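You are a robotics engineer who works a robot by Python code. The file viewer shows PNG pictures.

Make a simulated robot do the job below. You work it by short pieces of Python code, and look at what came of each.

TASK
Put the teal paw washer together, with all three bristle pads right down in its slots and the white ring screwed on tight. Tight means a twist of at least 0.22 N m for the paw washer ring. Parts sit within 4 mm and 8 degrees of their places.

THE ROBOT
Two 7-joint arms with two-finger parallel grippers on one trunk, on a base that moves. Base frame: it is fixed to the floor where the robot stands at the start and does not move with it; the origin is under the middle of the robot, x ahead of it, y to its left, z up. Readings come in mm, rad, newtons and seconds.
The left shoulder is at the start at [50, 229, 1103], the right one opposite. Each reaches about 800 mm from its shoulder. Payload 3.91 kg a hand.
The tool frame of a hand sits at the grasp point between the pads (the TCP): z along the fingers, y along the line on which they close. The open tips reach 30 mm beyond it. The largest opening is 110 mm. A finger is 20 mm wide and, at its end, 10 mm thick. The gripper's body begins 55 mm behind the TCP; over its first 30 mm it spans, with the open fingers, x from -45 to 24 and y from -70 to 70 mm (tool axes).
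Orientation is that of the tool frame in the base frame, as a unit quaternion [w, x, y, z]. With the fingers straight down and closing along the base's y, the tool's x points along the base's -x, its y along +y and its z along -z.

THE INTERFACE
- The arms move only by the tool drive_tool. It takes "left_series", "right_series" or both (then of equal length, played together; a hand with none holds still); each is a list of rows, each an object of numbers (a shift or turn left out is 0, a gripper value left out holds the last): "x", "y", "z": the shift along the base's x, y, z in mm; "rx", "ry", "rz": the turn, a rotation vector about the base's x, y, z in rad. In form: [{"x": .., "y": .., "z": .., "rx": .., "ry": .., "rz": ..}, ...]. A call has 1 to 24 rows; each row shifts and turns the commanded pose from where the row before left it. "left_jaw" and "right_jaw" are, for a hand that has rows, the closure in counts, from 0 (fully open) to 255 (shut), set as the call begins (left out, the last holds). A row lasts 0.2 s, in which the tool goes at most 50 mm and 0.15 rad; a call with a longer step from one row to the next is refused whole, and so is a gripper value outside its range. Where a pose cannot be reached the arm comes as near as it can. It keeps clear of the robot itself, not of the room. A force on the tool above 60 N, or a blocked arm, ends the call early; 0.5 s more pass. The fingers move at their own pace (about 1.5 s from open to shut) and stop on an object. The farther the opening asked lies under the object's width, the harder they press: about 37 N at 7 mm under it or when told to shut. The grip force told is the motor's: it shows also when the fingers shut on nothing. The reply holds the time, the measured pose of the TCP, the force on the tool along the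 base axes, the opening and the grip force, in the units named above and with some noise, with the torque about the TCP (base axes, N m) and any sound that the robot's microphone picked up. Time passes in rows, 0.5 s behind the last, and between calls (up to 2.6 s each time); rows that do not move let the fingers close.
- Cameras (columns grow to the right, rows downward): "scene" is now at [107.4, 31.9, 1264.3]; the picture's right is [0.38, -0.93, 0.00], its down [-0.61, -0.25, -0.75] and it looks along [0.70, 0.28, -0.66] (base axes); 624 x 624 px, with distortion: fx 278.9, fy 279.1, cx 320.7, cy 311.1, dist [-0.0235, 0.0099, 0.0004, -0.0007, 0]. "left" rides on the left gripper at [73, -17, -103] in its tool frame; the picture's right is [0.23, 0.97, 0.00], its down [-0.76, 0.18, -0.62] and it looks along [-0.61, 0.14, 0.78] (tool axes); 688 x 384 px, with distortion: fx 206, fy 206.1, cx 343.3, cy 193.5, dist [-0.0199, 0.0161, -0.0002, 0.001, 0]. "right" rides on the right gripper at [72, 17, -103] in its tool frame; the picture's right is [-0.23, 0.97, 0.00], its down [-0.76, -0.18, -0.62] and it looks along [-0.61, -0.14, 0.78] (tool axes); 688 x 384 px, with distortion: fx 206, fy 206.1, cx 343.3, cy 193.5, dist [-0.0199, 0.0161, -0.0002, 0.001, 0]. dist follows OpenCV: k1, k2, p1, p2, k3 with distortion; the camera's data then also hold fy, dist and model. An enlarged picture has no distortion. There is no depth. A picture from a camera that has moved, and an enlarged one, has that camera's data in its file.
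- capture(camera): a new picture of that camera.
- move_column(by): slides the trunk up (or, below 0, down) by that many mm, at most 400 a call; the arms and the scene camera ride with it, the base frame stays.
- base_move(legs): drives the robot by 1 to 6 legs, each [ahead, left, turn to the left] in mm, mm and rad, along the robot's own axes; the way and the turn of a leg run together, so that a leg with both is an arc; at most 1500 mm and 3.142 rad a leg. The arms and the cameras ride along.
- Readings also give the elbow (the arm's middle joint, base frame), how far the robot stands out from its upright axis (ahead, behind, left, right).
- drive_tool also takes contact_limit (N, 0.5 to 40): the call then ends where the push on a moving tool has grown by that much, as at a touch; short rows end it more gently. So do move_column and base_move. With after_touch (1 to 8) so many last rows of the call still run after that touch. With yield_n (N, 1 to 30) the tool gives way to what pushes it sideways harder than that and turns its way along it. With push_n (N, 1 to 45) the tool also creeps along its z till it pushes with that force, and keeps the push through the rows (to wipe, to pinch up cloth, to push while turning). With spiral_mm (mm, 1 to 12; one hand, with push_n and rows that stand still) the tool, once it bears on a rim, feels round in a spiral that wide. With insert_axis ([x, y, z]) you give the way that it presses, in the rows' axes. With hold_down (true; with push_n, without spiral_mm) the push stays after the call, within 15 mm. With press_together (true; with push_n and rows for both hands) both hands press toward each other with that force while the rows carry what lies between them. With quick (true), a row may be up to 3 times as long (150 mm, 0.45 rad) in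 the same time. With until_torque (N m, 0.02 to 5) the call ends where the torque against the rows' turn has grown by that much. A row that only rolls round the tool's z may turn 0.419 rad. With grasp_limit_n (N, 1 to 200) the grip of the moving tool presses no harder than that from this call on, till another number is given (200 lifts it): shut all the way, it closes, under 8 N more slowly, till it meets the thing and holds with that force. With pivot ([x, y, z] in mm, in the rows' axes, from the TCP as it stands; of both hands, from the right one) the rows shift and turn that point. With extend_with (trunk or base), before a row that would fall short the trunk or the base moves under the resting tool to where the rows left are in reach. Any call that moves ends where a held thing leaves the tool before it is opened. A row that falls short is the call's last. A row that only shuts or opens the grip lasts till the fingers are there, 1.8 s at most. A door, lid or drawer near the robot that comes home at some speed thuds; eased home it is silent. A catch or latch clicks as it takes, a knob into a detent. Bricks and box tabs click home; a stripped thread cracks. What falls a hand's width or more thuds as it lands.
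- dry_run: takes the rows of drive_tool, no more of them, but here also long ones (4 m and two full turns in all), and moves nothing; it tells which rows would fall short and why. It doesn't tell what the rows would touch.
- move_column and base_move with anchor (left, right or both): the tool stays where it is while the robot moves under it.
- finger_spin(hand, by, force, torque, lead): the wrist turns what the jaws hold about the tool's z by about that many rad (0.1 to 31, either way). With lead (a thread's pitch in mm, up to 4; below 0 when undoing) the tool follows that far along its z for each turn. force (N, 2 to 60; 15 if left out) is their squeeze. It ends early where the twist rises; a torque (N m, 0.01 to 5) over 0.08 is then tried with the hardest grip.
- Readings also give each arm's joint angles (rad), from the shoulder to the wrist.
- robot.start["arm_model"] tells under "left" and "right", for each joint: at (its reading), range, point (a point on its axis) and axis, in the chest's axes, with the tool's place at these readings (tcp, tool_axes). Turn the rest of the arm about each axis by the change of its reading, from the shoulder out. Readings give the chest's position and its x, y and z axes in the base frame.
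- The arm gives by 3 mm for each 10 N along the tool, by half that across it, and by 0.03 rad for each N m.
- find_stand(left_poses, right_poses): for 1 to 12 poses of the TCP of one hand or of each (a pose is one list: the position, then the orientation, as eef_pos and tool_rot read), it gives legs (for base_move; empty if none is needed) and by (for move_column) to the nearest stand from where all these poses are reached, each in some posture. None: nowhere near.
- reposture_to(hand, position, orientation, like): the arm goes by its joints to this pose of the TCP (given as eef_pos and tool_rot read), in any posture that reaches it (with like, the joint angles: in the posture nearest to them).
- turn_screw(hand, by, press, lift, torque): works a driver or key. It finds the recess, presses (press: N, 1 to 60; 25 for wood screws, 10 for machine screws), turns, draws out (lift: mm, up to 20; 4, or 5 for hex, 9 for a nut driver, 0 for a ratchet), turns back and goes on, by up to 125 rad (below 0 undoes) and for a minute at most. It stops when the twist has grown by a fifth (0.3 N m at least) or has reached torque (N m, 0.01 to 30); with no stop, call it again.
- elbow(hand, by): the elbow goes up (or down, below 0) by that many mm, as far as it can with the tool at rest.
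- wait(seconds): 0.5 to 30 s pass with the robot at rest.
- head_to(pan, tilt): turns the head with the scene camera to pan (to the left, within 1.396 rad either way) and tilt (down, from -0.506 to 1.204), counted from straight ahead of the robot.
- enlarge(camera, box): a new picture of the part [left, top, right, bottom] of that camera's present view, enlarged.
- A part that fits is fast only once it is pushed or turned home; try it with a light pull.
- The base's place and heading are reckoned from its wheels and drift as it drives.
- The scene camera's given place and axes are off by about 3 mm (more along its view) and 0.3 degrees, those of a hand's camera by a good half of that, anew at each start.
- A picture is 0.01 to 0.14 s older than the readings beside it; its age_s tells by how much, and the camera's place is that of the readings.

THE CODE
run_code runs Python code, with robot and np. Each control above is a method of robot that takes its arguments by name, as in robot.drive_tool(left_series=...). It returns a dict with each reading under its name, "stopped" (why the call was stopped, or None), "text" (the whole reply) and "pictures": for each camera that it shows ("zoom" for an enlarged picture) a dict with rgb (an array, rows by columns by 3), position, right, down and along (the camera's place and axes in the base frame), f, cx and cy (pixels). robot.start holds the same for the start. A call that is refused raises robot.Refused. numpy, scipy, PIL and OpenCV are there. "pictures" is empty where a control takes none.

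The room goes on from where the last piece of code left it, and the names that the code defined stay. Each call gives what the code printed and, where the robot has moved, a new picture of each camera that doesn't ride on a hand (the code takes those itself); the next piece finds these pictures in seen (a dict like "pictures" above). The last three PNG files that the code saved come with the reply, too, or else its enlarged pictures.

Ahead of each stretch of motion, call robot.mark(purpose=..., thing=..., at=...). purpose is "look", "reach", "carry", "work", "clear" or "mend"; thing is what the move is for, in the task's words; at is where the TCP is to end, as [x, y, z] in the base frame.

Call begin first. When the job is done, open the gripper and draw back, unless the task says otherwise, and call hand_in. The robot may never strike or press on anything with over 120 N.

Request:
begin()

```text
The code runs in /workdir/runs/start0.
clock: 0.0
left_eef_pos: [311.0, 389.6, 1042.9]
left_tool_rot: [0.001, -0.001, 1.0, 0.0]
left_wrist_force: [0.7, 0.0, 0.1]
left_wrist_torque: [-0.01, 0.0, -0.01]
left_finger_gap: 110.0
left_finger_force: 0.0
left_joint angles: [0.265, 1.845, 0.038, 2.121, 1.962, -1.686, 0.543]
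left_elbow: [47.8, 528.4, 1191.1]
right_eef_pos: [442.1, 4.4, 1037.7]
right_tool_rot: [0.0, 0.0, 1.0, 0.0]
right_wrist_force: [-0.1, -0.1, -0.7]
right_wrist_torque: [0.0, 0.0, 0.01]
right_finger_gap: 110.3
right_finger_force: 0.1
right_joint angles: [1.712, 0.204, -1.356, 1.506, -1.443, 1.82, -1.81]
right_elbow: [353.0, -273.3, 1151.6]
trunk travel left (down, up): [-323.0, 180.0]
robot x, y, heading: [3.3, -0.6, -0.002]
stands out: [487.0, 295.0, 597.0, 335.0]
chest position: [-0.3, 0.8, 1104.4]
chest axes: [[1.0, 0.0, 0.0], [0.0, 1.0, 0.0], [0.0, 0.0, 1.0]]
head pan, tilt: [0.387, 0.717]
at 0 s; pictures: scene
```

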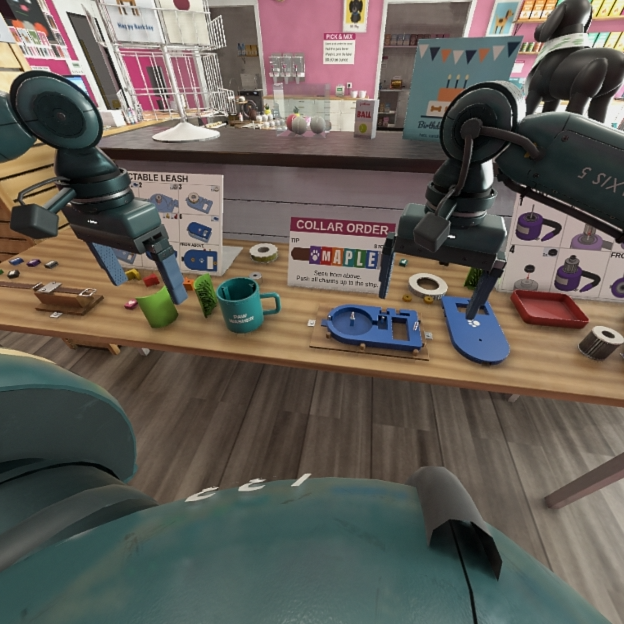

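```python
print(robot.start.keys())
for k,v in robot.start.items():
    if k not in ('pictures',): print(k, v)
from PIL import Image
p=robot.start['pictures']['scene']
print({k:v for k,v in p.items() if k!='rgb'})
z=robot.enlarge(camera='scene', box=[120,230,300,350])
print({k:(v if k!='rgb' else v.shape) for k,v in z['pictures']['zoom'].items()})
Image.fromarray(z['pictures']['zoom']['rgb']).save('z1.png')
l=robot.capture(camera='left'); r=robot.capture(camera='right')
Image.fromarray(l['pictures']['left']['rgb']).save('l.png');Image.fromarray(r['pictures']['right']['rgb']).save('r.png')
```

```text
dict_keys(['stopped', 'text', 'clock', 'left_eef_pos', 'left_tool_rot', 'left_wrist_force', 'left_wrist_torque', 'left_finger_gap', 'left_finger_force', 'left_joint angles', 'left_elbow', 'right_eef_pos', 'right_tool_rot', 'right_wrist_force', 'right_wrist_torque', 'right_finger_gap', 'right_finger_force', 'right_joint angles', 'right_elbow', 'trunk travel left (down, up)', 'robot x, y, heading', 'stands out', 'chest position', 'chest axes', 'head pan, tilt', 'pictures', 'arm_model'])
stopped None
text clock: 0.0
left_eef_pos: [311.0, 389.6, 1042.9]
left_tool_rot: [0.001, -0.001, 1.0, 0.0]
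left_wrist_force: [0.7, 0.0, 0.1]
left_wrist_torque: [-0.01, 0.0, -0.01]
left_finger_gap: 110.0
left_finger_force: 0.0
left_joint angles: [0.265, 1.845, 0.038, 2.121, 1.962, -1.686, 0.543]
left_elbow: [47.8, 528.4, 1191.1]
right_eef_pos: [442.1, 4.4, 1037.7]
right_tool_rot: [0.0, 0.0, 1.0, 0.0]
right_wrist_force: [-0.1, -0.1, -0.7]
right_wrist_torque: [0.0, 0.0, 0.01]
right_finger_gap: 110.3
right_finger_force: 0.1
right_joint angles: [1.712, 0.204, -1.356, 1.506, -1.443, 1.82, -1.81]
right_elbow: [353.0, -273.3, 1151.6]
trunk travel left (down, up): [-323.0, 180.0]
robot x, y, heading: [3.3, -0.6, -0.002]
stands out: [487.0, 295.0, 597.0, 335.0]
chest position: [-0.3, 0.8, 1104.4]
chest axes: [[1.0, 0.0, 0.0], [0.0, 1.0, 0.0], [0.0, 0.0, 1.0]]
head pan, tilt: [0.387, 0.717]
clock 0.0
left_eef_pos [311.0, 389.6, 1042.9]
left_tool_rot [0.001, -0.001, 1.0, 0.0]
left_wrist_force [0.7, 0.0, 0.1]
left_wrist_torque [-0.01, 0.0, -0.01]
left_finger_gap 110.0
left_finger_force 0.0
left_joint angles [0.265, 1.845, 0.038, 2.121, 1.962, -1.686, 0.543]
left_elbow [47.8, 528.4, 1191.1]
right_eef_pos [442.1, 4.4, 1037.7]
right_tool_rot [0.0, 0.0, 1.0, 0.0]
right_wrist_force [-0.1, -0.1, -0.7]
right_wrist_torque [0.0, 0.0, 0.01]
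right_finger_gap 110.3
right_finger_force 0.1
right_joint angles [1.712, 0.204, -1.356, 1.506, -1.443, 1.82, -1.81]
right_elbow [353.0, -273.3, 1151.6]
trunk travel left (down, up) [-323.0, 180.0]
robot x, y, heading [3.3, -0.6, -0.002]
stands out [487.0, 295.0, 597.0, 335.0]
chest position [-0.3, 0.8, 1104.4]
chest axes [[1.0, 0.0, 0.0], [0.0, 1.0, 0.0], [0.0, 0.0, 1.0]]
head pan, tilt [0.387, 0.717]
arm_model {'left': {'at': [0.26459, 1.84569, 0.0377, 2.12127, 1.96158, -1.68564, 0.5435], 'range': [[-1.15192, 2.96706], [-0.40143, 2.56563], [-2.56563, 2.56563], [0.03491, 2.51327], [-2.86234, 2.86234], [-2.00713, 2.00713], [-3.00197, 3.00197]], 'point': [[50.0, 164.6, 0.0], [50.0, 229.0, 0.0], [43.4, 318.5, 24.4], [47.1, 527.2, 87.1], [137.6, 494.3, 105.8], [311.2, 389.8, 129.3], [311.3, 389.8, 74.3]], 'axis': [[0.0, -1.0, 0.0], [0.9652, 0.0, 0.2615], [0.071, -0.9625, -0.262], [0.2878, 0.2712, -0.9185], [-0.8511, 0.5121, -0.1155], [-0.5156, -0.8569, 0.0001], [-0.0008, 0.0006, 1.0]], 'slides': [False, False, False, False, False, False, False], 'tcp': [311.4, 389.7, -60.7], 'tool_axes': [[-1.0, -0.0019, -0.0008], [-0.0019, 1.0, -0.0006], [0.0008, -0.0006, -1.0]]}, 'right': {'at': [1.71234, 0.20473, -1.35647, 1.5057, -1.44409, 1.82038, -1.80973], 'range': [[-1.15192, 2.96706], [-0.40143, 2.56563], [-2.56563, 2.56563], [0.03491, 2.51327], [-2.86234, 2.86234], [-2.00713, 2.00713], [-3.00197, 3.00197]], 'point': [[50.0, -164.6, 0.0], [50.0, -229.0, 0.0], [140.1, -247.9, 12.9], [353.8, -272.9, 47.6], [395.0, -187.8, 73.8], [441.8, 4.2, 124.2], [441.8, 4.2, 69.2]], 'axis': [[0.0, -1.0, 0.0], [0.1411, 0.0, -0.99], [0.9693, -0.2033, 0.1382], [-0.1807, -0.2083, 0.9612], [0.2294, 0.9415, 0.2471], [-0.9716, 0.2367, 0.0], [0.0, 0.0001, -1.0]], 'slides': [False, False, False, False, False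, False, False], 'tcp': [441.8, 4.2, -65.8], 'tool_axes': [[-1.0, 0.0001, 0.0], [0.0001, 1.0, 0.0001], [0.0, 0.0001, -1.0]]}}
{'position': array([ 107.4,   31.9, 1264.3]), 'right': array([ 0.378 , -0.9258,  0.    ]), 'down': array([-0.6083, -0.2483, -0.7539]), 'along': array([ 0.6979,  0.2849, -0.657 ]), 'f': 278.9, 'cx': 320.7, 'cy': 311.1, 'fy': 279.1, 'dist': array([-0.0235,  0.0099,  0.0004, -0.0007,  0.    ]), 'model': 'radial', 'age_s': 0.049}
{'position': array([ 107.4,   31.9, 1264.3]), 'right': array([ 0.378 , -0.9258,  0.    ]), 'down': array([-0.6083, -0.2483, -0.7539]), 'along': array([ 0.6979,  0.2849, -0.657 ]), 'f': 957.2, 'cx': 695.1, 'cy': 385.4, 'age_s': 0.049, 'rgb': (624, 624, 3)}
at 0 s; pictures: z1.png, l.png, r.png
```

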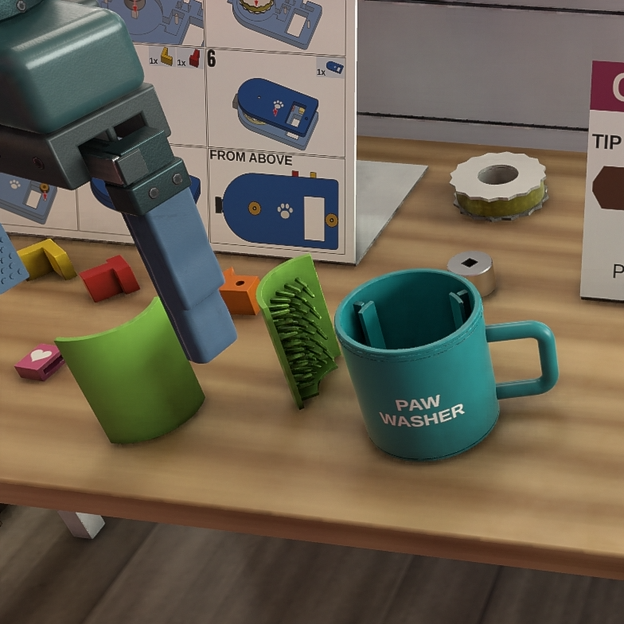

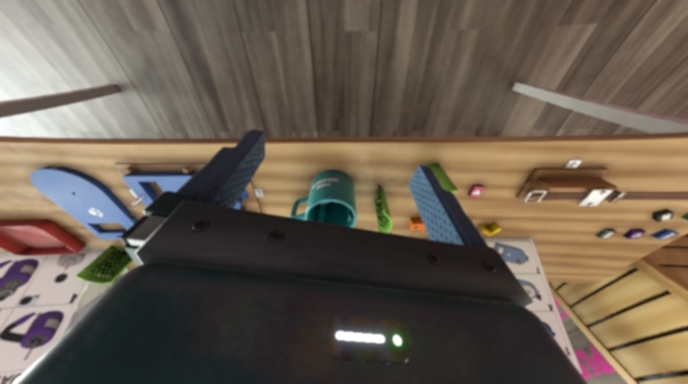

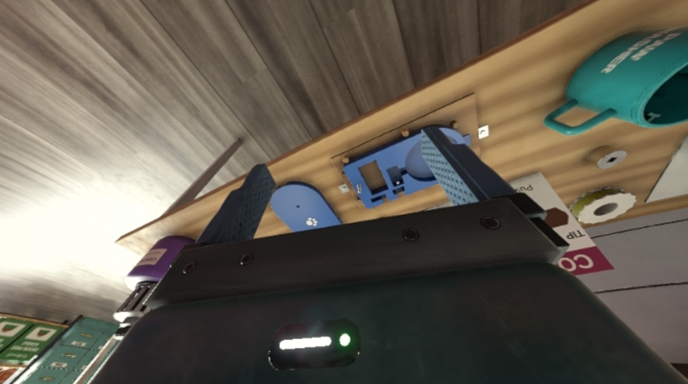

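```python
def zoom(box,name,cam='scene'):
    z=robot.enlarge(camera=cam, box=box)['pictures']['zoom']
    Image.fromarray(z['rgb']).save(name+'.png'); return z
z2=zoom([390,235,510,355],'z2')
z3=zoom([205,265,290,340],'z3')
z4=zoom([484,180,624,400],'z4')
```

```text
at 0 s; pictures: z2.png, z3.png, z4.png
```

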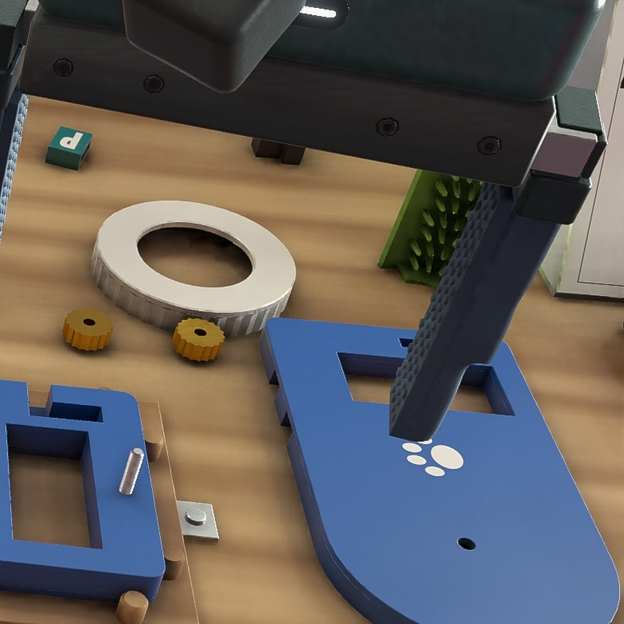

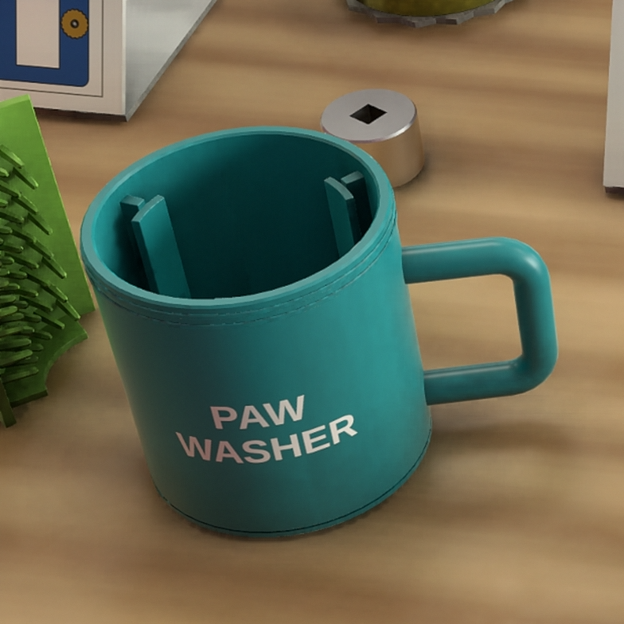

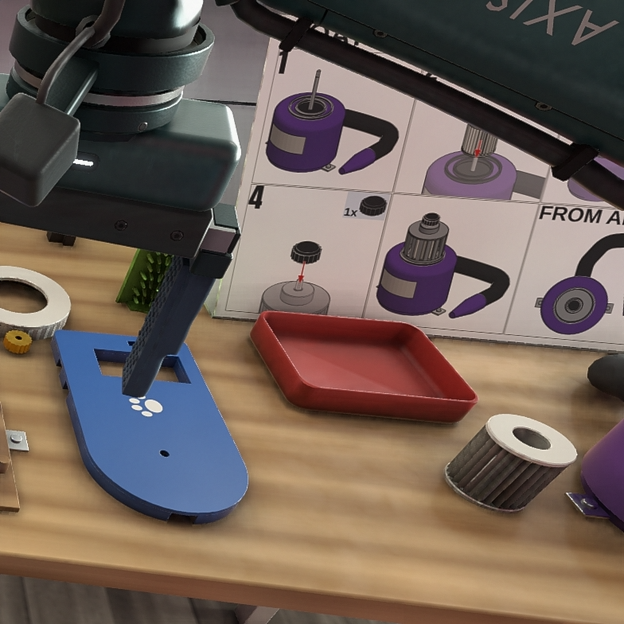

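```python
import cv2
from scipy.spatial.transform import Rotation as R
from scipy.optimize import least_squares
def Kd(p):
    K=np.array([[p['f'],0,p['cx']],[0,p.get('fy',p['f']),p['cy']],[0,0,1.]])
    d=np.array(p['dist'],float) if 'dist' in p else np.zeros(5)
    return K,d
def Rm(p):
    M=np.array([p['right'],p['down'],p['along']],float)
    U,S,Vt=np.linalg.svd(M); return U@Vt
def ray(p,u,v):
    K,d=Kd(p)
    n=cv2.undistortPoints(np.array([[[u,v]]],float),K,d)[0,0]
    r=Rm(p).T@np.array([n[0],n[1],1.]); return np.array(p['position'],float), r/np.linalg.norm(r)
def onz(p,u,v,z):
    o,r=ray(p,u,v); return o+r*(z-o[2])/r[2]
def proj(p,P):
    P=np.atleast_2d(np.array(P,float)); K,d=Kd(p)
    c=(P-np.array(p['position']))@Rm(p).T
    return cv2.projectPoints(c,np.zeros(3),np.zeros(3),K,d)[0][:,0,:]
def tri(obs):
    A=np.zeros((3,3));b=np.zeros(3);rs=[]
    for p,u,v in obs:
        o,r=ray(p,u,v);M=np.eye(3)-np.outer(r,r);A+=M;b+=M@o;rs.append((o,M))
    X=np.linalg.solve(A,b); return X,[round(float(np.linalg.norm(M@(X-o))),2) for o,M in rs]
np.set_printoptions(precision=2,suppress=True)
S0=robot.start['pictures']['scene'];L0=l['pictures']['left'];R0=r['pictures']['right']
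print(tri([(S0,311,323),(L0,258,193),(R0,484,131)]))
print(tri([(S0,131,303),(L0,476,190)]))
zl1=zoom([285,150,405,240],'zl1','left')
zr1=zoom([530,10,688,170],'zr1','right')
zl2=zoom([400,140,520,250],'zl2','left')
print(zl1['rgb'].shape,zl1['f'])
```

```text
(array([572.85, 245.23, 772.91]), [5.15, 0.81, 5.79])
(array([434.56, 701.75, 805.33]), [2.86, 2.86])
(382, 688, 3) 872.7
at 0 s; pictures: zl1.png, zr1.png, zl2.png
```

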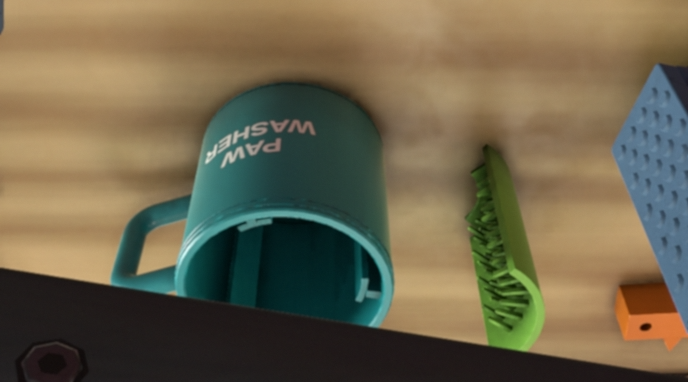

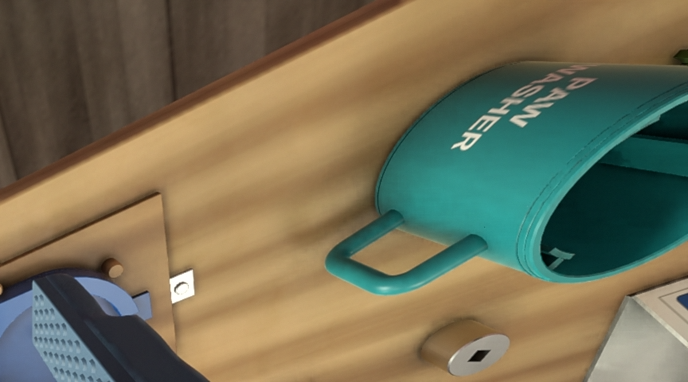

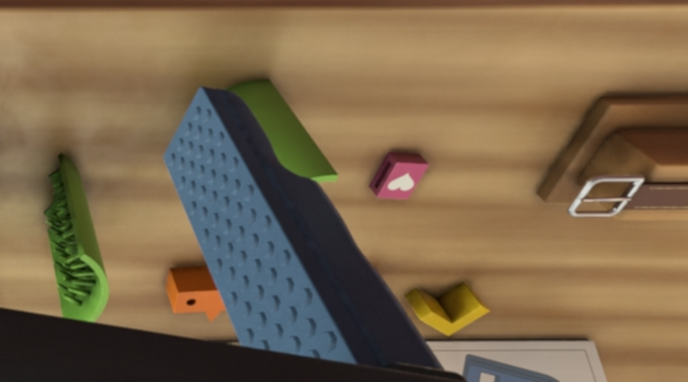

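```python
z1=z['pictures']['zoom']
print('hub',tri([(z3,368,115),(zr1,480,356)]))
print('heart',tri([(z1,41,357),(zl2,401,183)]))
print('orange hole',tri([(z1,241,283),(zl2,191,302),(zl1,646,326)]))
def circ(c,r,n=90):
    t=np.linspace(0,2*np.pi,n,endpoint=False); return np.c_[c[0]+r*np.cos(t),c[1]+r*np.sin(t),np.full(n,c[2])]
def fitcirc(obs,x0):
    def res(x):
        out=[]
        for p,pts in obs:
            C=proj(p,circ(x[:3],x[3],1440))
            for q in pts: out.append(np.min(np.linalg.norm(C-q,axis=1)))
        return np.array(out)
    def res2(x):
        out=[]
        for p,pts in obs:
            for q in pts:
                P=onz(p,q[0],q[1],x[2]); out.append(np.linalg.norm(P[:2]-x[:2])-x[3])
        return np.array(out)
    s=least_squares(res2,x0); return s.x,s.fun
rim,f=fitcirc([(z3,[(81,235),(120,172),(200,135),(270,127),(350,144),(395,200),(350,262),(280,295),(215,307),(130,295)]),
 (zl1,[(176,270),(200,232),(270,210),(340,224),(393,285)]),(zr1,[(533,255),(560,200),(620,135),(680,98),(560,281),(620,272),(680,235)])],[480,420,900,45])
print(rim,f)
def over(p,curves,name,scale=1,col=(255,0,0)):
    im=cv2.resize(p['rgb'],None,fx=scale,fy=scale,interpolation=cv2.INTER_CUBIC).copy()
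    for c in curves:
        for q in proj(p,c):
            if np.all(np.abs(q)<5000): cv2.circle(im,(int(round((q[0]+.5)*scale-.5)),int(round((q[1]+.5)*scale-.5))),1,col,-1)
    Image.fromarray(im).save(name+'.png')
```

```text
hub (array([682.84, 479.7 , 788.99]), [4.66, 4.66])
heart (array([446.76, 720.23, 791.92]), [1.18, 1.18])
orange hole (array([573.78, 635.34, 798.94]), [3.47, 1.47, 2.0])
[519.88 410.95 871.09  49.01] [  0.98   5.61   7.17   6.09   3.27   0.09  -5.44  -7.34  -6.71  -4.32
  -1.45   0.08  -0.06   0.02   1.47   5.2    5.43   8.     5.57  -0.2
  -6.51 -16.94]
at 0 s; pictures: none, as the robot has not moved
```

```python
obs=[(z3,[(81,235),(120,172),(200,135),(270,127),(350,144),(395,200),(350,262),(280,295),(215,307),(130,295)]),
 (zl1,[(176,270),(200,232),(270,210),(340,224),(393,285)]),(zr1,[(533,255),(560,200),(620,135),(680,98),(560,281),(620,272),(680,235)])]
def fit1(p,pts,z):
    P=np.array([onz(p,u,v,z)[:2] for u,v in pts])
    s=least_squares(lambda x:np.linalg.norm(P-x[:2],axis=1)-x[2],[*P.mean(0),45]);return s.x,s.fun
for zz in (860,875,890,900):
    for p,pts in obs: print(zz,*fit1(p,pts,zz))
for p in (z3,zl1,zr1,L0,R0): print({k:v for k,v in p.items() if k!='rgb'})
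def marks(p,pts,name,scale=1):
    im=cv2.resize(p['rgb'],None,fx=scale,fy=scale,interpolation=cv2.INTER_CUBIC).copy()
    for q in pts: cv2.circle(im,(int(round((q[0]+.5)*scale-.5)),int(round((q[1]+.5)*scale-.5))),2,(255,0,0),-1)
    Image.fromarray(im).save(name+'.png')
for i,(p,pts) in enumerate(obs): marks(p,pts,f'm{i}')
```

```text
860 [536.81 426.43  50.36] [-0.09  0.4   0.32 -0.47 -0.8   1.2  -0.09 -0.45 -0.02 -0.  ]
860 [531.09 413.65  51.13] [-0.56  0.79  0.03 -0.56  0.3 ]
860 [522.88 414.74  47.03] [-0.1  -2.99  0.93  1.35  1.32  2.59 -3.09]
875 [520.88 411.8   48.49] [-0.09  0.39  0.31 -0.45 -0.77  1.16 -0.09 -0.43 -0.02 -0.  ]
875 [515.82 411.44  48.46] [-0.53  0.75  0.03 -0.53  0.29]
875 [514.62 393.63  44.52] [-0.1  -2.83  0.88  1.28  1.25  2.45 -2.93]
890 [504.94 397.16  46.62] [-0.09  0.37  0.3  -0.43 -0.74  1.11 -0.09 -0.41 -0.02 -0.  ]
890 [500.55 409.22  45.78] [-0.5   0.71  0.03 -0.51  0.27]
890 [506.36 372.52  42.  ] [-0.09 -2.67  0.83  1.2   1.18  2.31 -2.76]
900 [494.32 387.4   45.37] [-0.08  0.36  0.29 -0.42 -0.72  1.08 -0.08 -0.4  -0.02 -0.  ]
900 [490.37 407.75  44.  ] [-0.48  0.68  0.02 -0.49  0.26]
900 [500.86 358.45  40.32] [-0.09 -2.56  0.8   1.16  1.13  2.22 -2.65]
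{'position': array([ 107.4,   31.9, 1264.3]), 'right': array([ 0.38, -0.93,  0.  ]), 'down': array([-0.61, -0.25, -0.75]), 'along': array([ 0.7 ,  0.28, -0.66]), 'f': 2037.0, 'cx': 848.0, 'cy': 375.2, 'age_s': 0.049}
{'position': array([ 239.1,  371.3, 1146.8]), 'right': array([-0.23,  0.97, -0.  ]), 'down': array([0.76, 0.18, 0.62]), 'along': array([ 0.61,  0.14, -0.78]), 'f': 872.7, 'cx': 336.8, 'cy': 184.6, 'age_s': 0.034}
{'position': array([ 368.5,   20.1, 1140.4]), 'right': array([ 0.23,  0.97, -0.  ]), 'down': array([ 0.76, -0.18,  0.62]), 'along': array([ 0.61, -0.14, -0.78]), 'f': 494.3, 'cx': -155.4, 'cy': 435.2, 'age_s': 0.045}
{'position': array([ 239.1,  371.3, 1146.8]), 'right': array([-0.23,  0.97, -0.  ]), 'down': array([0.76, 0.18, 0.62]), 'along': array([ 0.61,  0.14, -0.78]), 'f': 206.0, 'cx': 343.3, 'cy': 193.5, 'fy': 206.1, 'dist': array([-0.02,  0.02, -0.  ,  0.  ,  0.  ]), 'model': 'radial', 'age_s': 0.034}
{'position': array([ 368.5,   20.1, 1140.4]), 'right': array([ 0.23,  0.97, -0.  ]), 'down': array([ 0.76, -0.18,  0.62]), 'along': array([ 0.61, -0.14, -0.78]), 'f': 206.0, 'cx': 343.3, 'cy': 193.5, 'fy': 206.1, 'dist': array([-0.02,  0.02, -0.  ,  0.  ,  0.  ]), 'model': 'radial', 'age_s': 0.045}
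at 0 s; pictures: m0.png, m1.png, m2.png
```

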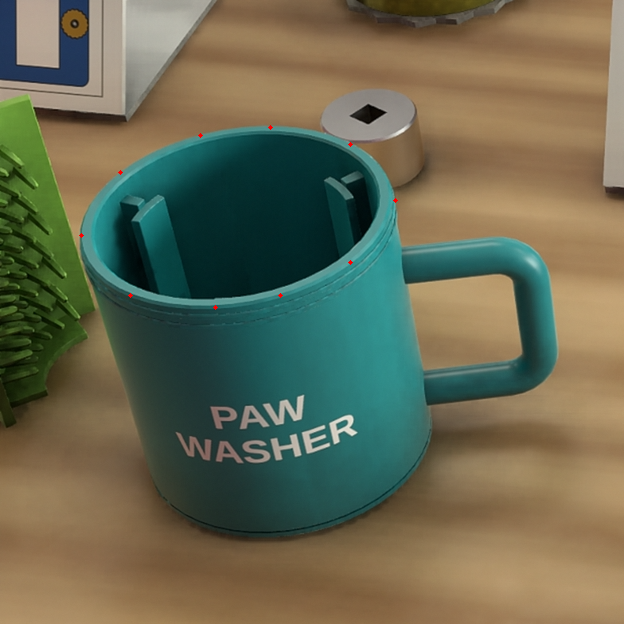

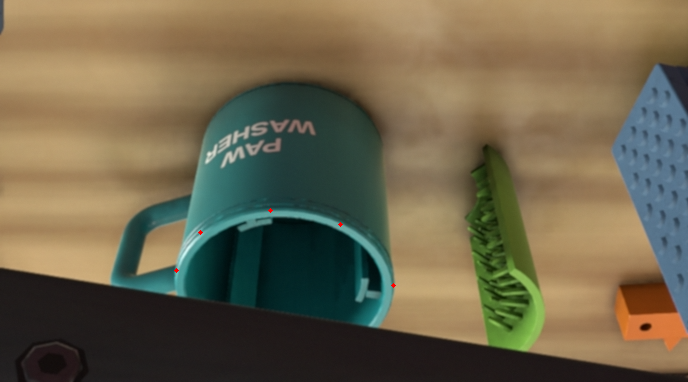

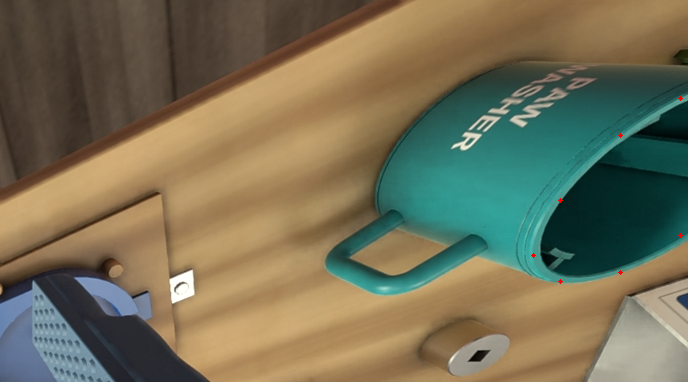

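```python
z5=zoom([125,265,230,335],'z5')
z6=zoom([180,268,235,323],'z6')
zl3=zoom([360,180,410,240],'zl3','left')
```

```text
at 0 s; pictures: z5.png, z6.png, zl3.png
```

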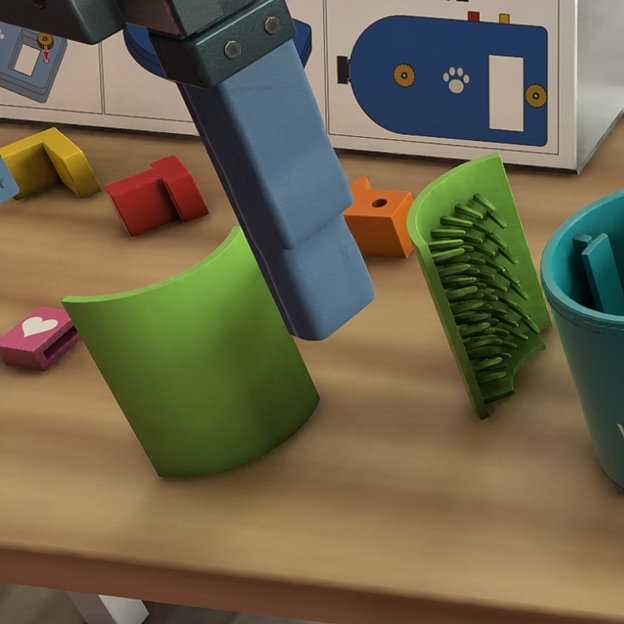

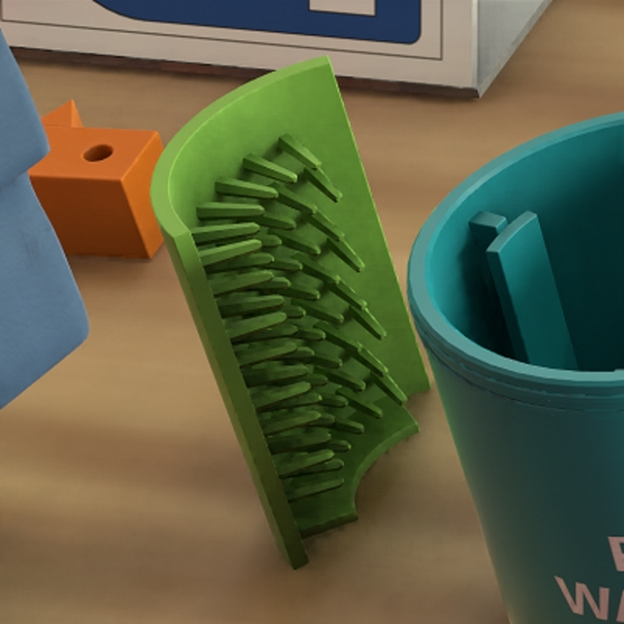

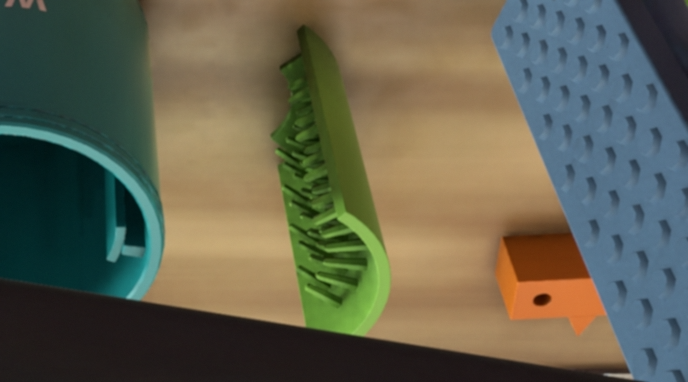

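```python
zl4=zoom([60,230,150,300],'zl4','left')
zl5=zoom([300,195,362,232],'zl5','left')
z7=zoom([400,250,500,310],'z7')
```

```text
at 0 s; pictures: zl4.png, zl5.png, z7.png
```

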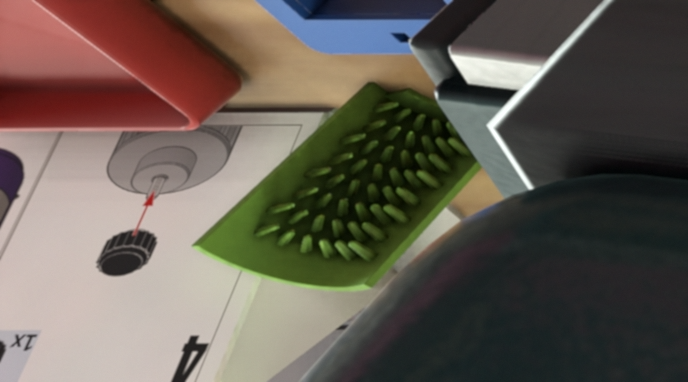

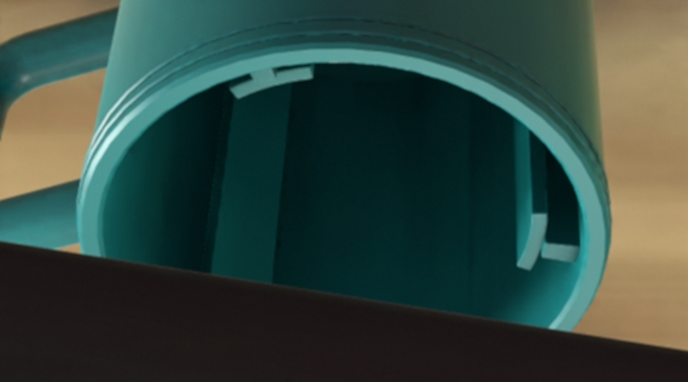

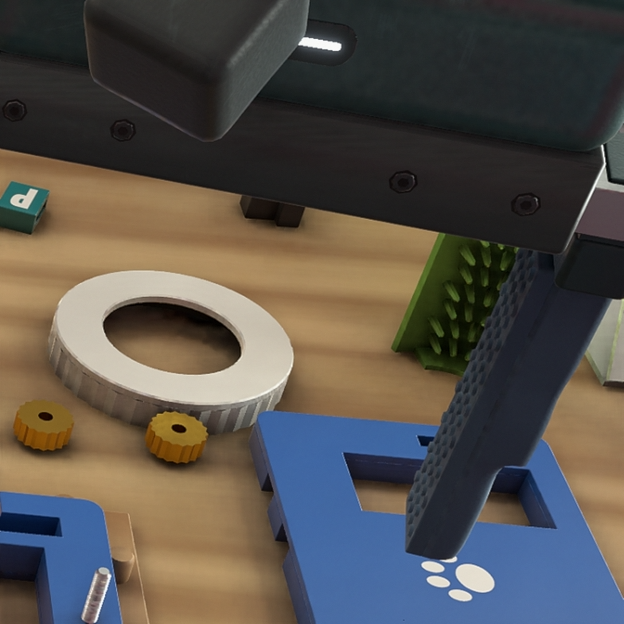

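```python
print('B top near',tri([(z6,173,236),(zl3,345,211)]), tri([(z6,190,232),(zl3,337,219)]))
print('B bot near',tri([(z6,293,569),(zl3,304,25)]))
print('rail flange ends',tri([(z6,491,250),(zl5,539,214)]),tri([(z6,533,213),(zl5,524,268)]))
print('A top left corner',tri([(z5,63,301),(zl2,337,179)]))
zt=780
for nm,pp in dict(Bbotnear=(z6,293,569),Bbotfar=(z6,430,389),Abotl=(z5,161,476),Cbot=(z7,393,350),edge1=(S0,0,326),edge2=(S0,300,364),edge3=(S0,620,400),signL=(S0,288,286),signR=(S0,380,293),leashsignR=(S0,222,276),vacsignL=(S0,499,291)).items(): print(nm,onz(*pp,zt))
for nm,pp in dict(Btopfar=(z6,328,57),Btopnear=(z6,173,236),Atopl=(z5,63,301),Atopr=(z5,238,227)).items(): print(nm,onz(*pp,865))
for zz in (790,797,805):print('ring',zz,fit1(z7,[(52,322),(80,282),(140,270),(210,281),(270,317),(293,358),(270,392),(205,404),(130,389),(75,357)],zz))
print('C top corner via left', tri([(z7,393,350),(zl4,480,165)]))
print(onz(zl4,195,245,865),onz(zl4,368,288,865),onz(zl4,372,84,780))
```

```text
B top near (array([485.35, 508.65, 869.75]), [2.34, 2.34]) (array([489.59, 508.06, 868.49]), [1.94, 1.94])
B bot near (array([485.23, 509.04, 775.6 ]), [1.79, 1.79])
rail flange ends (array([509.96, 446.97, 866.51]), [2.25, 2.25]) (array([525.68, 448.14, 865.27]), [2.16, 2.16])
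A top left corner (array([405.01, 609.5 , 872.09]), [1.07, 1.07])
Bbotnear [484.02 505.3  780.  ]
Bbotfar [549.09 517.62 780.  ]
Abotl [404.72 606.8  780.  ]
Cbot [ 886.42 -107.15  780.  ]
edge1 [264.27 968.28 780.  ]
edge2 [443.09 217.5  780.  ]
edge3 [ 598.84 -400.99  780.  ]
signL [689.64 373.73 780.  ]
signR [758.89 114.66 780.  ]
leashsignR [659.52 587.57 780.  ]
vacsignL [ 900.66 -205.03  780.  ]
Btopfar [561.68 530.82 865.  ]
Btopnear [493.16 515.97 865.  ]
Atopl [411.66 620.21 865.  ]
Atopr [475.58 594.65 865.  ]
ring 790 (array([844.72,  -6.29,  54.65]), array([ 0.81,  0.03,  0.01,  0.49, -1.32,  0.16,  1.08,  0.15, -0.8 ,
       -0.62]))
ring 797 (array([833.84,  -5.73,  53.84]), array([ 0.8 ,  0.03,  0.01,  0.49, -1.3 ,  0.16,  1.06,  0.15, -0.79,
       -0.61]))
ring 805 (array([821.41,  -5.08,  52.92]), array([ 0.78,  0.03,  0.01,  0.48, -1.28,  0.15,  1.04,  0.15, -0.77,
       -0.6 ]))
C top corner via left (array([ 878.31, -103.5 ,  796.17]), [9.54, 9.54])
[ 873.92 -176.39  865.  ] [ 900.38 -114.36  865.  ] [ 859.03 -162.02  780.  ]
at 0 s; pictures: none, as the robot has not moved
```

```python
AM=robot.start['arm_model']
def fk(hand,q,allp=False):
    m=AM[hand];Rr=np.eye(3);t=np.zeros(3);pts=[]
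    for i in range(7):
        p=np.array(m['point'][i]);a=np.array(m['axis'][i]);a/=np.linalg.norm(a)
        pts.append(Rr@p+t)
        Ri=R.from_rotvec(a*(q[i]-m['at'][i])).as_matrix()
        t=Rr@(p-Ri@p)+t;Rr=Rr@Ri
    P=Rr@np.array(m['tcp'])+t;A=Rr@np.array(m['tool_axes']).T
    return (P,A,pts) if allp else (P,A)
def ik(hand,P,A,base,q0,cz=1104.4):
    Rb=R.from_euler('z',base[2]).as_matrix();Pc=Rb.T@(np.array(P)-[base[0],base[1],cz]);Ac=Rb.T@A
    rg=np.array(AM[hand]['range']);q0=np.clip(q0,rg[:,0]+1e-3,rg[:,1]-1e-3)
    def res(q):
        p,a=fk(hand,q);return np.r_[p-Pc,300*R.from_matrix(a@Ac.T).as_rotvec(),1.0*(q-q0)]
    s=least_squares(res,q0,bounds=(rg[:,0],rg[:,1]));el=Rb@fk(hand,s.x,True)[2][3]+[base[0],base[1],cz]
    return s.x,np.linalg.norm(s.fun[:6]),el
def down(yaw_deg):
    a=np.radians(yaw_deg);y=np.array([np.cos(a),np.sin(a),0]);zz=np.array([0,0,-1.]);return np.c_[np.cross(y,zz),y,zz]
def side(az_deg,tilt_deg):
    a=np.radians(az_deg);t=np.radians(tilt_deg)
    zz=np.array([np.cos(a)*np.cos(t),np.sin(a)*np.cos(t),-np.sin(t)]);x=np.array([np.cos(a)*np.sin(t),np.sin(a)*np.sin(t),np.cos(t)])
    return np.c_[x,np.cross(zz,x),zz]
def quat(A):
    q=R.from_matrix(A).as_quat();return [q[3],q[0],q[1],q[2]]
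nn=np.array([.971,.237]);tt=np.array([-.237,.971])
for n_,t_,ph in ((250,60,.15),(250,60,0),(240,50,.25)):
    b=[*(n_*nn+t_*tt),.24+ph];print('base',np.array(b))
    q=np.array(AM['left']['at'])
    for nm,P,A in (('A',[430,580,886],down(69)),('Ain',[518,369,995],down(90)),('Ain2',[518,369,906],down(90)),('B',[516,534,886],down(103)),('Bin',[482,432,995],down(150)),('Bin2',[482,432,906],down(150))):
        q,e,el=ik('left',P,A,b,q);print(nm,q,round(e,1),el)
    for az in (-30,-60,-90):
        for flip in (0,1):
            A=side(az,15)@R.from_euler('z',np.pi*flip).as_matrix()
            q2,e,el=ik('left',np.array([518,411,815])-15*A[:,2],A,b,q);print('hold',az,flip,q2,round(e,1),el)
    q=np.array(AM['right']['at'])
    for nm,P,A in (('C',[895,-140,886],down(165)),('Cin',[554,432,995],down(215)),('ring',[834,-6,812],down(200)),('ringon',[518,411,895],down(240))):
        q,e,el=ik('right',P,A,b,q);print(nm,q,round(e,1),el)
print('legs', onz(S0,550,503,0),onz(S0,513,401,0),onz(S0,145,354,0),onz(L0,515,88,0),onz(L0,118,89,0))
```

```text
base [228.53 117.51   0.39]
A [-0.57  2.03  0.27  2.11  1.75 -1.09 -0.07] 0.0 [ 168.78  638.84 1212.85]
Ain [-0.8   2.57  0.99  2.09  2.09 -1.2   0.84] 0.0 [ 315.15  568.14 1283.17]
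Ain2 [-1.06  2.57  0.98  2.13  1.8  -1.11  0.98] 0.0 [ 351.2   583.1  1225.52]
B [-1.05  2.2   0.81  1.94  1.75 -1.17  0.68] 0.0 [ 257.86  638.88 1189.1 ]
Bin [-0.7   2.34  0.86  2.19  2.04 -1.26  1.75] 0.0 [ 250.29  604.48 1268.68]
Bin2 [-0.89  2.38  0.75  2.22  1.8  -1.06  1.86] 0.0 [ 286.68  609.93 1239.63]
hold -30 0 [-1.15  2.42  0.    2.21  1.73  1.01  2.78] 29.0 [ 313.21  622.13 1180.54]
hold -30 1 [-1.15  2.42 -0.    2.21 -1.41 -1.01  2.78] 28.9 [ 313.55  621.95 1180.65]
hold -60 0 [-1.15  1.73  0.55  2.13  2.86 -0.57  1.23] 90.7 [ 128.81  653.24 1113.04]
hold -60 1 [-1.15  2.54  0.    1.91  1.1   1.06  0.12] 26.5 [ 343.57  603.13 1189.83]
hold -90 0 [-1.15  2.02  0.58  1.92  2.86 -0.99  1.09] 114.5 [ 210.52  655.17 1147.36]
hold -90 1 [-1.15  2.57  0.14  1.7   0.54  1.21  0.44] 54.4 [ 352.82  596.24 1192.68]
C [ 2.12  1.01 -2.57  1.77 -1.79  0.99 -3.  ] 163.5 [ 605.38 -252.29 1180.82]
Cin [ 1.71 -0.17 -1.48  1.53 -1.57  1.61 -3.  ] 107.5 [ 611.14  104.69 1148.48]
ring [ 1.9   0.73 -2.57  1.92 -2.12  0.79 -3.  ] 158.0 [ 650.97 -171.37 1164.88]
ringon [ 2.27 -0.4  -2.26  1.88 -1.58  0.47 -3.  ] 136.7 [ 516.05  134.31 1274.04]
base [228.53 117.51   0.24]
A [ 0.18  1.84 -0.44  2.21  1.64 -1.21 -0.06] 0.0 [ 155.49  645.66 1179.69]
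Ain [-0.48  2.57  0.62  2.22  2.25 -1.01  0.77] 0.0 [ 318.92  539.23 1332.73]
Ain2 [-0.76  2.57  0.61  2.26  1.91 -0.86  0.99] 0.0 [ 374.72  553.05 1285.81]
B [-0.62  2.18  0.26  2.07  1.85 -0.97  0.67] 0.0 [ 281.75  624.26 1241.55]
Bin [-0.24  2.47  0.3   2.31  2.26 -0.99  1.59] 0.0 [ 253.87  552.6  1339.43]
Bin2 [-0.51  2.56  0.22  2.35  2.   -0.68  1.77] 0.0 [ 323.26  547.35 1323.88]
hold -30 0 [-0.7   0.97  0.02  2.21  2.21 -0.24  1.59] 0.0 [ 66.93 576.39 956.62]
hold -30 1 [-0.66  1.23 -0.16  2.21  0.61  0.18  0.16] 0.0 [ 105.74  623.12 1008.22]
hold -60 0 [-0.29  1.11 -0.2   1.91  2.43 -0.84  1.42] 0.0 [135.63 614.68 963.49]
hold -60 1 [-1.15  2.2   0.    1.94  0.93  0.96  0.12] 7.8 [ 332.87  636.86 1160.34]
hold -90 0 [ 0.22  0.94 -0.45  1.58  2.26 -1.5   1.44] 0.0 [222.17 603.25 921.9 ]
hold -90 1 [-1.15  2.47  0.    1.72  0.59  1.25  0.33] 32.1 [ 399.01  594.74 1184.49]
C [ 2.07  0.77 -2.57  1.71 -1.74  0.86 -3.  ] 167.5 [ 585.67 -244.44 1199.15]
Cin [ 1.76 -0.31 -1.52  1.49 -1.57  1.53 -3.  ] 129.9 [ 580.45   84.3  1159.89]
ring [ 1.9   0.52 -2.57  1.84 -2.09  0.68 -3.  ] 162.8 [ 623.64 -170.64 1176.07]
ringon [ 2.19 -0.4  -2.15  1.86 -1.69  0.57 -3.  ] 153.9 [ 526.22   95.14 1256.63]
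base [221.19 105.43   0.49]
A [-0.77  2.22  0.43  1.97  1.87 -1.01 -0.16] 0.0 [ 174.98  613.87 1231.71]
Ain [-1.15  2.57  1.36  1.97  1.9  -1.46  0.85] 1.5 [ 305.47  582.7  1210.65]
Ain2 [-1.15  2.57  1.09  2.05  1.78 -1.17  0.86] 18.1 [ 305.76  584.64 1205.52]
B [-1.15  2.35  0.92  1.79  1.8  -1.18  0.6 ] 0.0 [ 248.78  616.38 1186.62]
Bin [-0.8   2.45  0.93  2.06  2.06 -1.25  1.65] 0.0 [ 235.58  581.6  1270.63]
Bin2 [-0.97  2.5   0.83  2.09  1.85 -1.06  1.75] 0.0 [ 268.37  588.28 1238.75]
hold -30 0 [-1.15  2.57  0.06  2.13  1.74  1.    2.9 ] 33.7 [ 295.81  595.01 1192.19]
hold -30 1 [-1.15  2.57  0.06  2.13  1.74  1.   -0.24] 33.6 [ 295.81  595.01 1192.19]
hold -60 0 [-1.15  1.9   0.62  2.09  2.86 -0.55  1.32] 115.1 [ 117.82  637.6  1135.14]
hold -60 1 [-1.15  2.57  0.12  1.85  1.    1.    0.26] 40.4 [ 296.74  594.4  1192.54]
hold -90 0 [-1.15  2.16  0.64  1.88  2.86 -0.99  1.13] 139.7 [ 191.31  634.14 1163.51]
hold -90 1 [-1.15  2.57  0.27  1.67  0.43  1.18  0.57] 78.6 [ 298.98  592.81 1193.7 ]
C [ 2.15  1.14 -2.57  1.79 -1.81  1.08 -3.  ] 162.4 [ 614.44 -258.28 1167.13]
Cin [ 1.7  -0.08 -1.48  1.53 -1.57  1.63 -3.  ] 100.7 [ 620.5   110.18 1145.37]
ring [ 1.9   0.85 -2.57  1.94 -2.12  0.84 -3.  ] 157.0 [ 662.04 -174.14 1157.08]
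ringon [ 2.21 -0.3  -2.27  1.88 -1.57  0.56 -3.  ] 132.9 [ 535.66  135.25 1267.64]
legs [ 737.57 -675.15    0.  ] [1177.29 -587.12    0.  ] [ 702.52 1394.47    0.  ] [ 266.8  1267.78    0.  ] [ 733.98 -688.41    0.  ]
at 0 s; pictures: none, as the robot has not moved
```

```python
last=robot.start
def pose(hand,res=None):
    res=res or last;q=res[hand+'_tool_rot']
    return np.array(res[hand+'_eef_pos'],float),R.from_quat([q[1],q[2],q[3],q[0]]).as_matrix()
def jaw(mm): return int(round(255*(1-mm/110)))
def mkrows(Ps,As):
    rows=[]
    for i in range(1,len(Ps)):
        d=Ps[i]-Ps[i-1];w=R.from_matrix(As[i]@As[i-1].T).as_rotvec()
        rows.append(dict(x=float(d[0]),y=float(d[1]),z=float(d[2]),rx=float(w[0]),ry=float(w[1]),rz=float(w[2])))
    return rows
def plan(hand,P,A=None,n=None,ctrl=(),v=32,w=.11,start=None,rot_span=(0,1)):
    P0,A0=start or pose(hand);P=np.array(P,float);A=A0 if A is None else A
    C=np.array([P0,*[np.array(c,float) for c in ctrl],P])
    from math import comb
    k=len(C)-1;u=np.linspace(0,1,400)
    B=sum(comb(k,i)*(u**i*(1-u)**(k-i))[:,None]*C[i] for i in range(k+1))
    L=np.r_[0,np.cumsum(np.linalg.norm(np.diff(B,axis=0),axis=1))]+np.arange(400)*1e-9
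    rv=R.from_matrix(A@A0.T).as_rotvec()
    if n is None: n=int(max(2,np.ceil(max(L[-1]/v,np.linalg.norm(rv)/w/(rot_span[1]-rot_span[0]))+1)))
    sp=np.ones(n)
    if n>=3: sp[0]=sp[-1]=.5
    s=np.r_[0,np.cumsum(sp)]/sp.sum()
    Ps=[np.array([np.interp(x*L[-1],L,B[:,j]) for j in range(3)]) for x in s]
    As=[R.from_rotvec(rv*np.clip((x-rot_span[0])/(rot_span[1]-rot_span[0]),0,1)).as_matrix()@A0 for x in s]
    return mkrows(Ps,As)
def show(res,hands=('left','right')):
    print('t',res['clock'],'stopped',res['stopped'])
    for h in hands:
        P,A=pose(h,res)
        print(h,P,'yaw',round(np.degrees(np.arctan2(A[1,1],A[0,1])),2),'z',np.round(A[:,2]*1000),'F',res[h+'_wrist_force'],'T',res[h+'_wrist_torque'],'gap',res[h+'_finger_gap'],'grip',res[h+'_finger_force'])
    std=('clock','left_','right_','trunk','robot x','stands','chest','head')
    for ln in res['text'].splitlines():
        if not ln.startswith(std): print('  >',ln)
def drive(**kw):
    global last
    last=robot.drive_tool(**kw);show(last,[h for h in ('left','right') if h+'_series' in kw]);return last
def go(hand,P,A=None,gap=None,n=None,ctrl=(),v=32,w=.11,rot_span=(0,1),**kw):
    kw[hand+'_series']=plan(hand,P,A,n,ctrl,v,w,rot_span=rot_span)
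    if gap is not None: kw[hand+'_jaw']=jaw(gap)
    return drive(**kw)
def cap(cam,name):
    rr=robot.capture(camera=cam);p=rr['pictures'][cam];Image.fromarray(p['rgb']).save(name+'.png');return p
def zoomat(cam,base,P,half,name):
    u,v=proj(base,P)[0];H,W=base['rgb'].shape[:2];hv=half*H/W
    u=np.clip(u,half,W-half);v=np.clip(v,hv,H-hv)
    return zoom([int(u-half),int(v-hv),int(u+half),int(v+hv)],name,cam)
print(l.keys())
robot.mark(purpose='reach',thing='bristle pad',at=[430,580,886])
go('left',[395,520,1005],down(76),gap=36)
L1=cap('left','L1')
L1c=zoomat('left',L1,[518,411,865],70,'L1c')
L1a=zoomat('left',L1,[435,590,840],70,'L1a')
```

```text
dict_keys(['stopped', 'text', 'taken', 'pictures'])
t 1.7 stopped None
left [ 395.8  519.6 1005.8] yaw 75.86 z [    1.    -4. -1000.] F [0.0, 0.1, 0.6] T [0.01, -0.02, 0.01] gap 35.3 grip 0.1
  > left joints allow a turn about the tool's z of: [2.793, -3.665]
at 2 s; pictures: scene, L1.png, L1c.png, L1a.png
```

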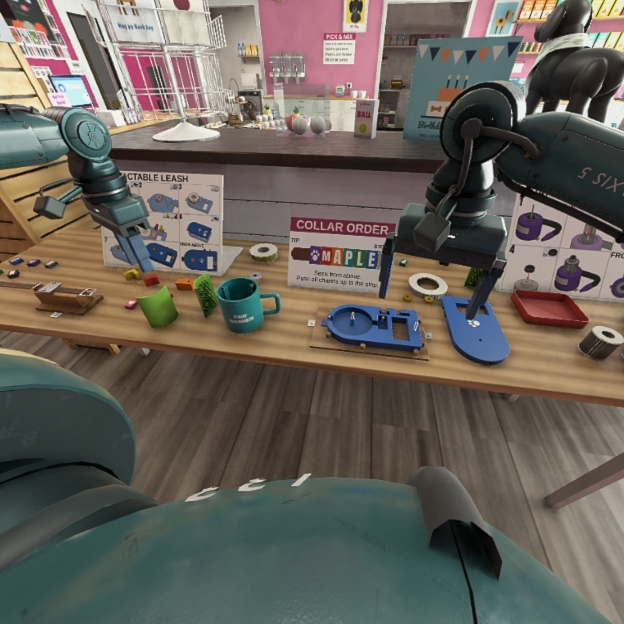

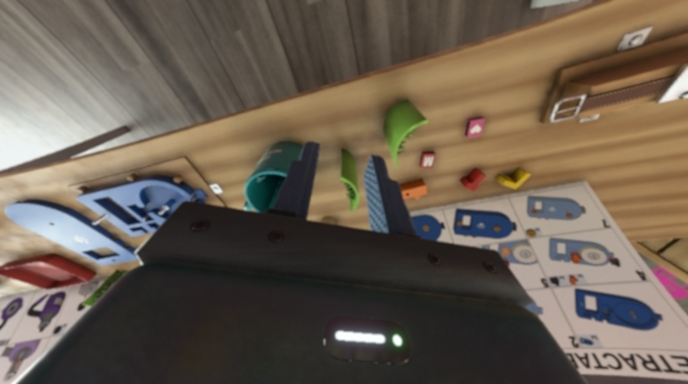

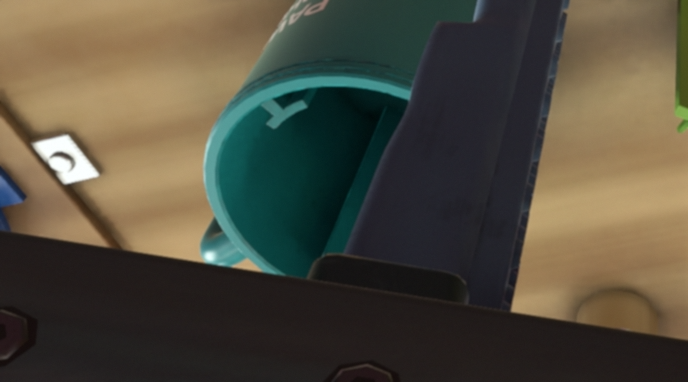

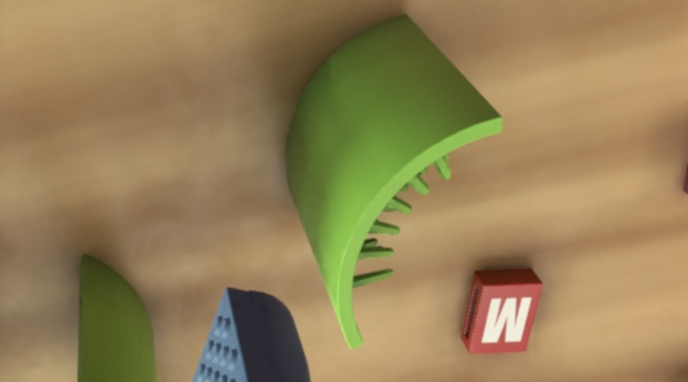

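```python
S1=seen['scene']
L1b=zoom([290,135,400,215],'L1b','left')
z8=zoom([125,270,205,335],'z8')
print('A corner top outer',tri([(zl2,336,175),(L1a,501,117)]),'inner',tri([(zl2,337,181),(L1a,501,132)]))
for zz in (865,869,873):
    print(zz,fit1(L1a,[(501,117),(460,130),(420,153),(385,184),(360,220),(345,258),(339,300),(343,330),(349,348)],zz),fit1(L1a,[(501,132),(460,146),(420,171),(390,200),(366,238),(354,280),(353,310),(363,344)],zz))
    print([onz(L1a,u,v,zz) for u,v in [(501,117),(501,132),(349,348),(363,344)]])
for zz in (770,775,780):print(onz(L1a,406,14,zz))
P,A=pose('left');g=last['left_finger_gap']
def fingers(P,A,g):
    cs=[]
    for s in (-1,1):
        for x in (-10,10):
            cs.append(np.array([P+A@[x,s*g/2,zz] for zz in np.linspace(-10,30,21)]))
            cs.append(np.array([P+A@[x,s*(g/2+y),30] for y in np.linspace(0,10,6)]))
        cs.append(np.array([P+A@[x,s*g/2,30] for x in np.linspace(-10,10,11)]))
    return cs
over(L1b,fingers(P,A,g),'o1',2)
z9=zoom([105,215,175,285],'z9');over(z9,fingers(P,A,g),'o2')
Image.fromarray(z8['rgb']).save('z8.png');over(L1b,fingers(P,A,g),'o1',2)
print(A.T@(L1['position']-P), (Rm(L1)@A))
```

```text
A corner top outer (array([409.63, 621.11, 856.85]), [1.19, 1.19]) inner (array([411.82, 621.1 , 859.74]), [0.6, 0.6])
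865 (array([447.63, 628.84,  43.52]), array([-0.31,  0.09,  0.25,  0.32, -0.01, -0.37, -0.27, -0.02,  0.32])) (array([447.76, 628.83,  39.76]), array([-0.16,  0.08,  0.12,  0.14, -0.03, -0.27, -0.05,  0.17]))
[array([405.71, 618.37, 865.  ]), array([409.35, 619.23, 865.  ]), array([469.81, 591.03, 865.  ]), array([468.57, 594.76, 865.  ])]
869 (array([445.55, 627.09,  42.8 ]), array([-0.3 ,  0.09,  0.24,  0.32, -0.01, -0.37, -0.26, -0.02,  0.31])) (array([445.68, 627.08,  39.1 ]), array([-0.16,  0.08,  0.12,  0.14, -0.03, -0.26, -0.05,  0.16]))
[array([404.32, 616.79, 869.  ]), array([407.9 , 617.63, 869.  ]), array([467.37, 589.9 , 869.  ]), array([466.15, 593.57, 869.  ])]
873 (array([443.48, 625.33,  42.09]), array([-0.3 ,  0.09,  0.24,  0.31, -0.01, -0.36, -0.26, -0.02,  0.31])) (array([443.6 , 625.32,  38.45]), array([-0.16,  0.08,  0.12,  0.13, -0.03, -0.26, -0.05,  0.16]))
[array([402.93, 615.2 , 873.  ]), array([406.45, 616.04, 873.  ]), array([464.93, 588.76, 873.  ]), array([463.73, 592.37, 873.  ])]
[405.85 618.52 770.  ]
[404.59 617.09 775.  ]
[403.34 615.66 780.  ]
[  72.72  -16.49 -103.02] [[ 0.23  0.97 -0.  ]
 [-0.76  0.18 -0.62]
 [-0.61  0.14  0.78]]
at 2 s; pictures: o2.png, z8.png, o1.png
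```

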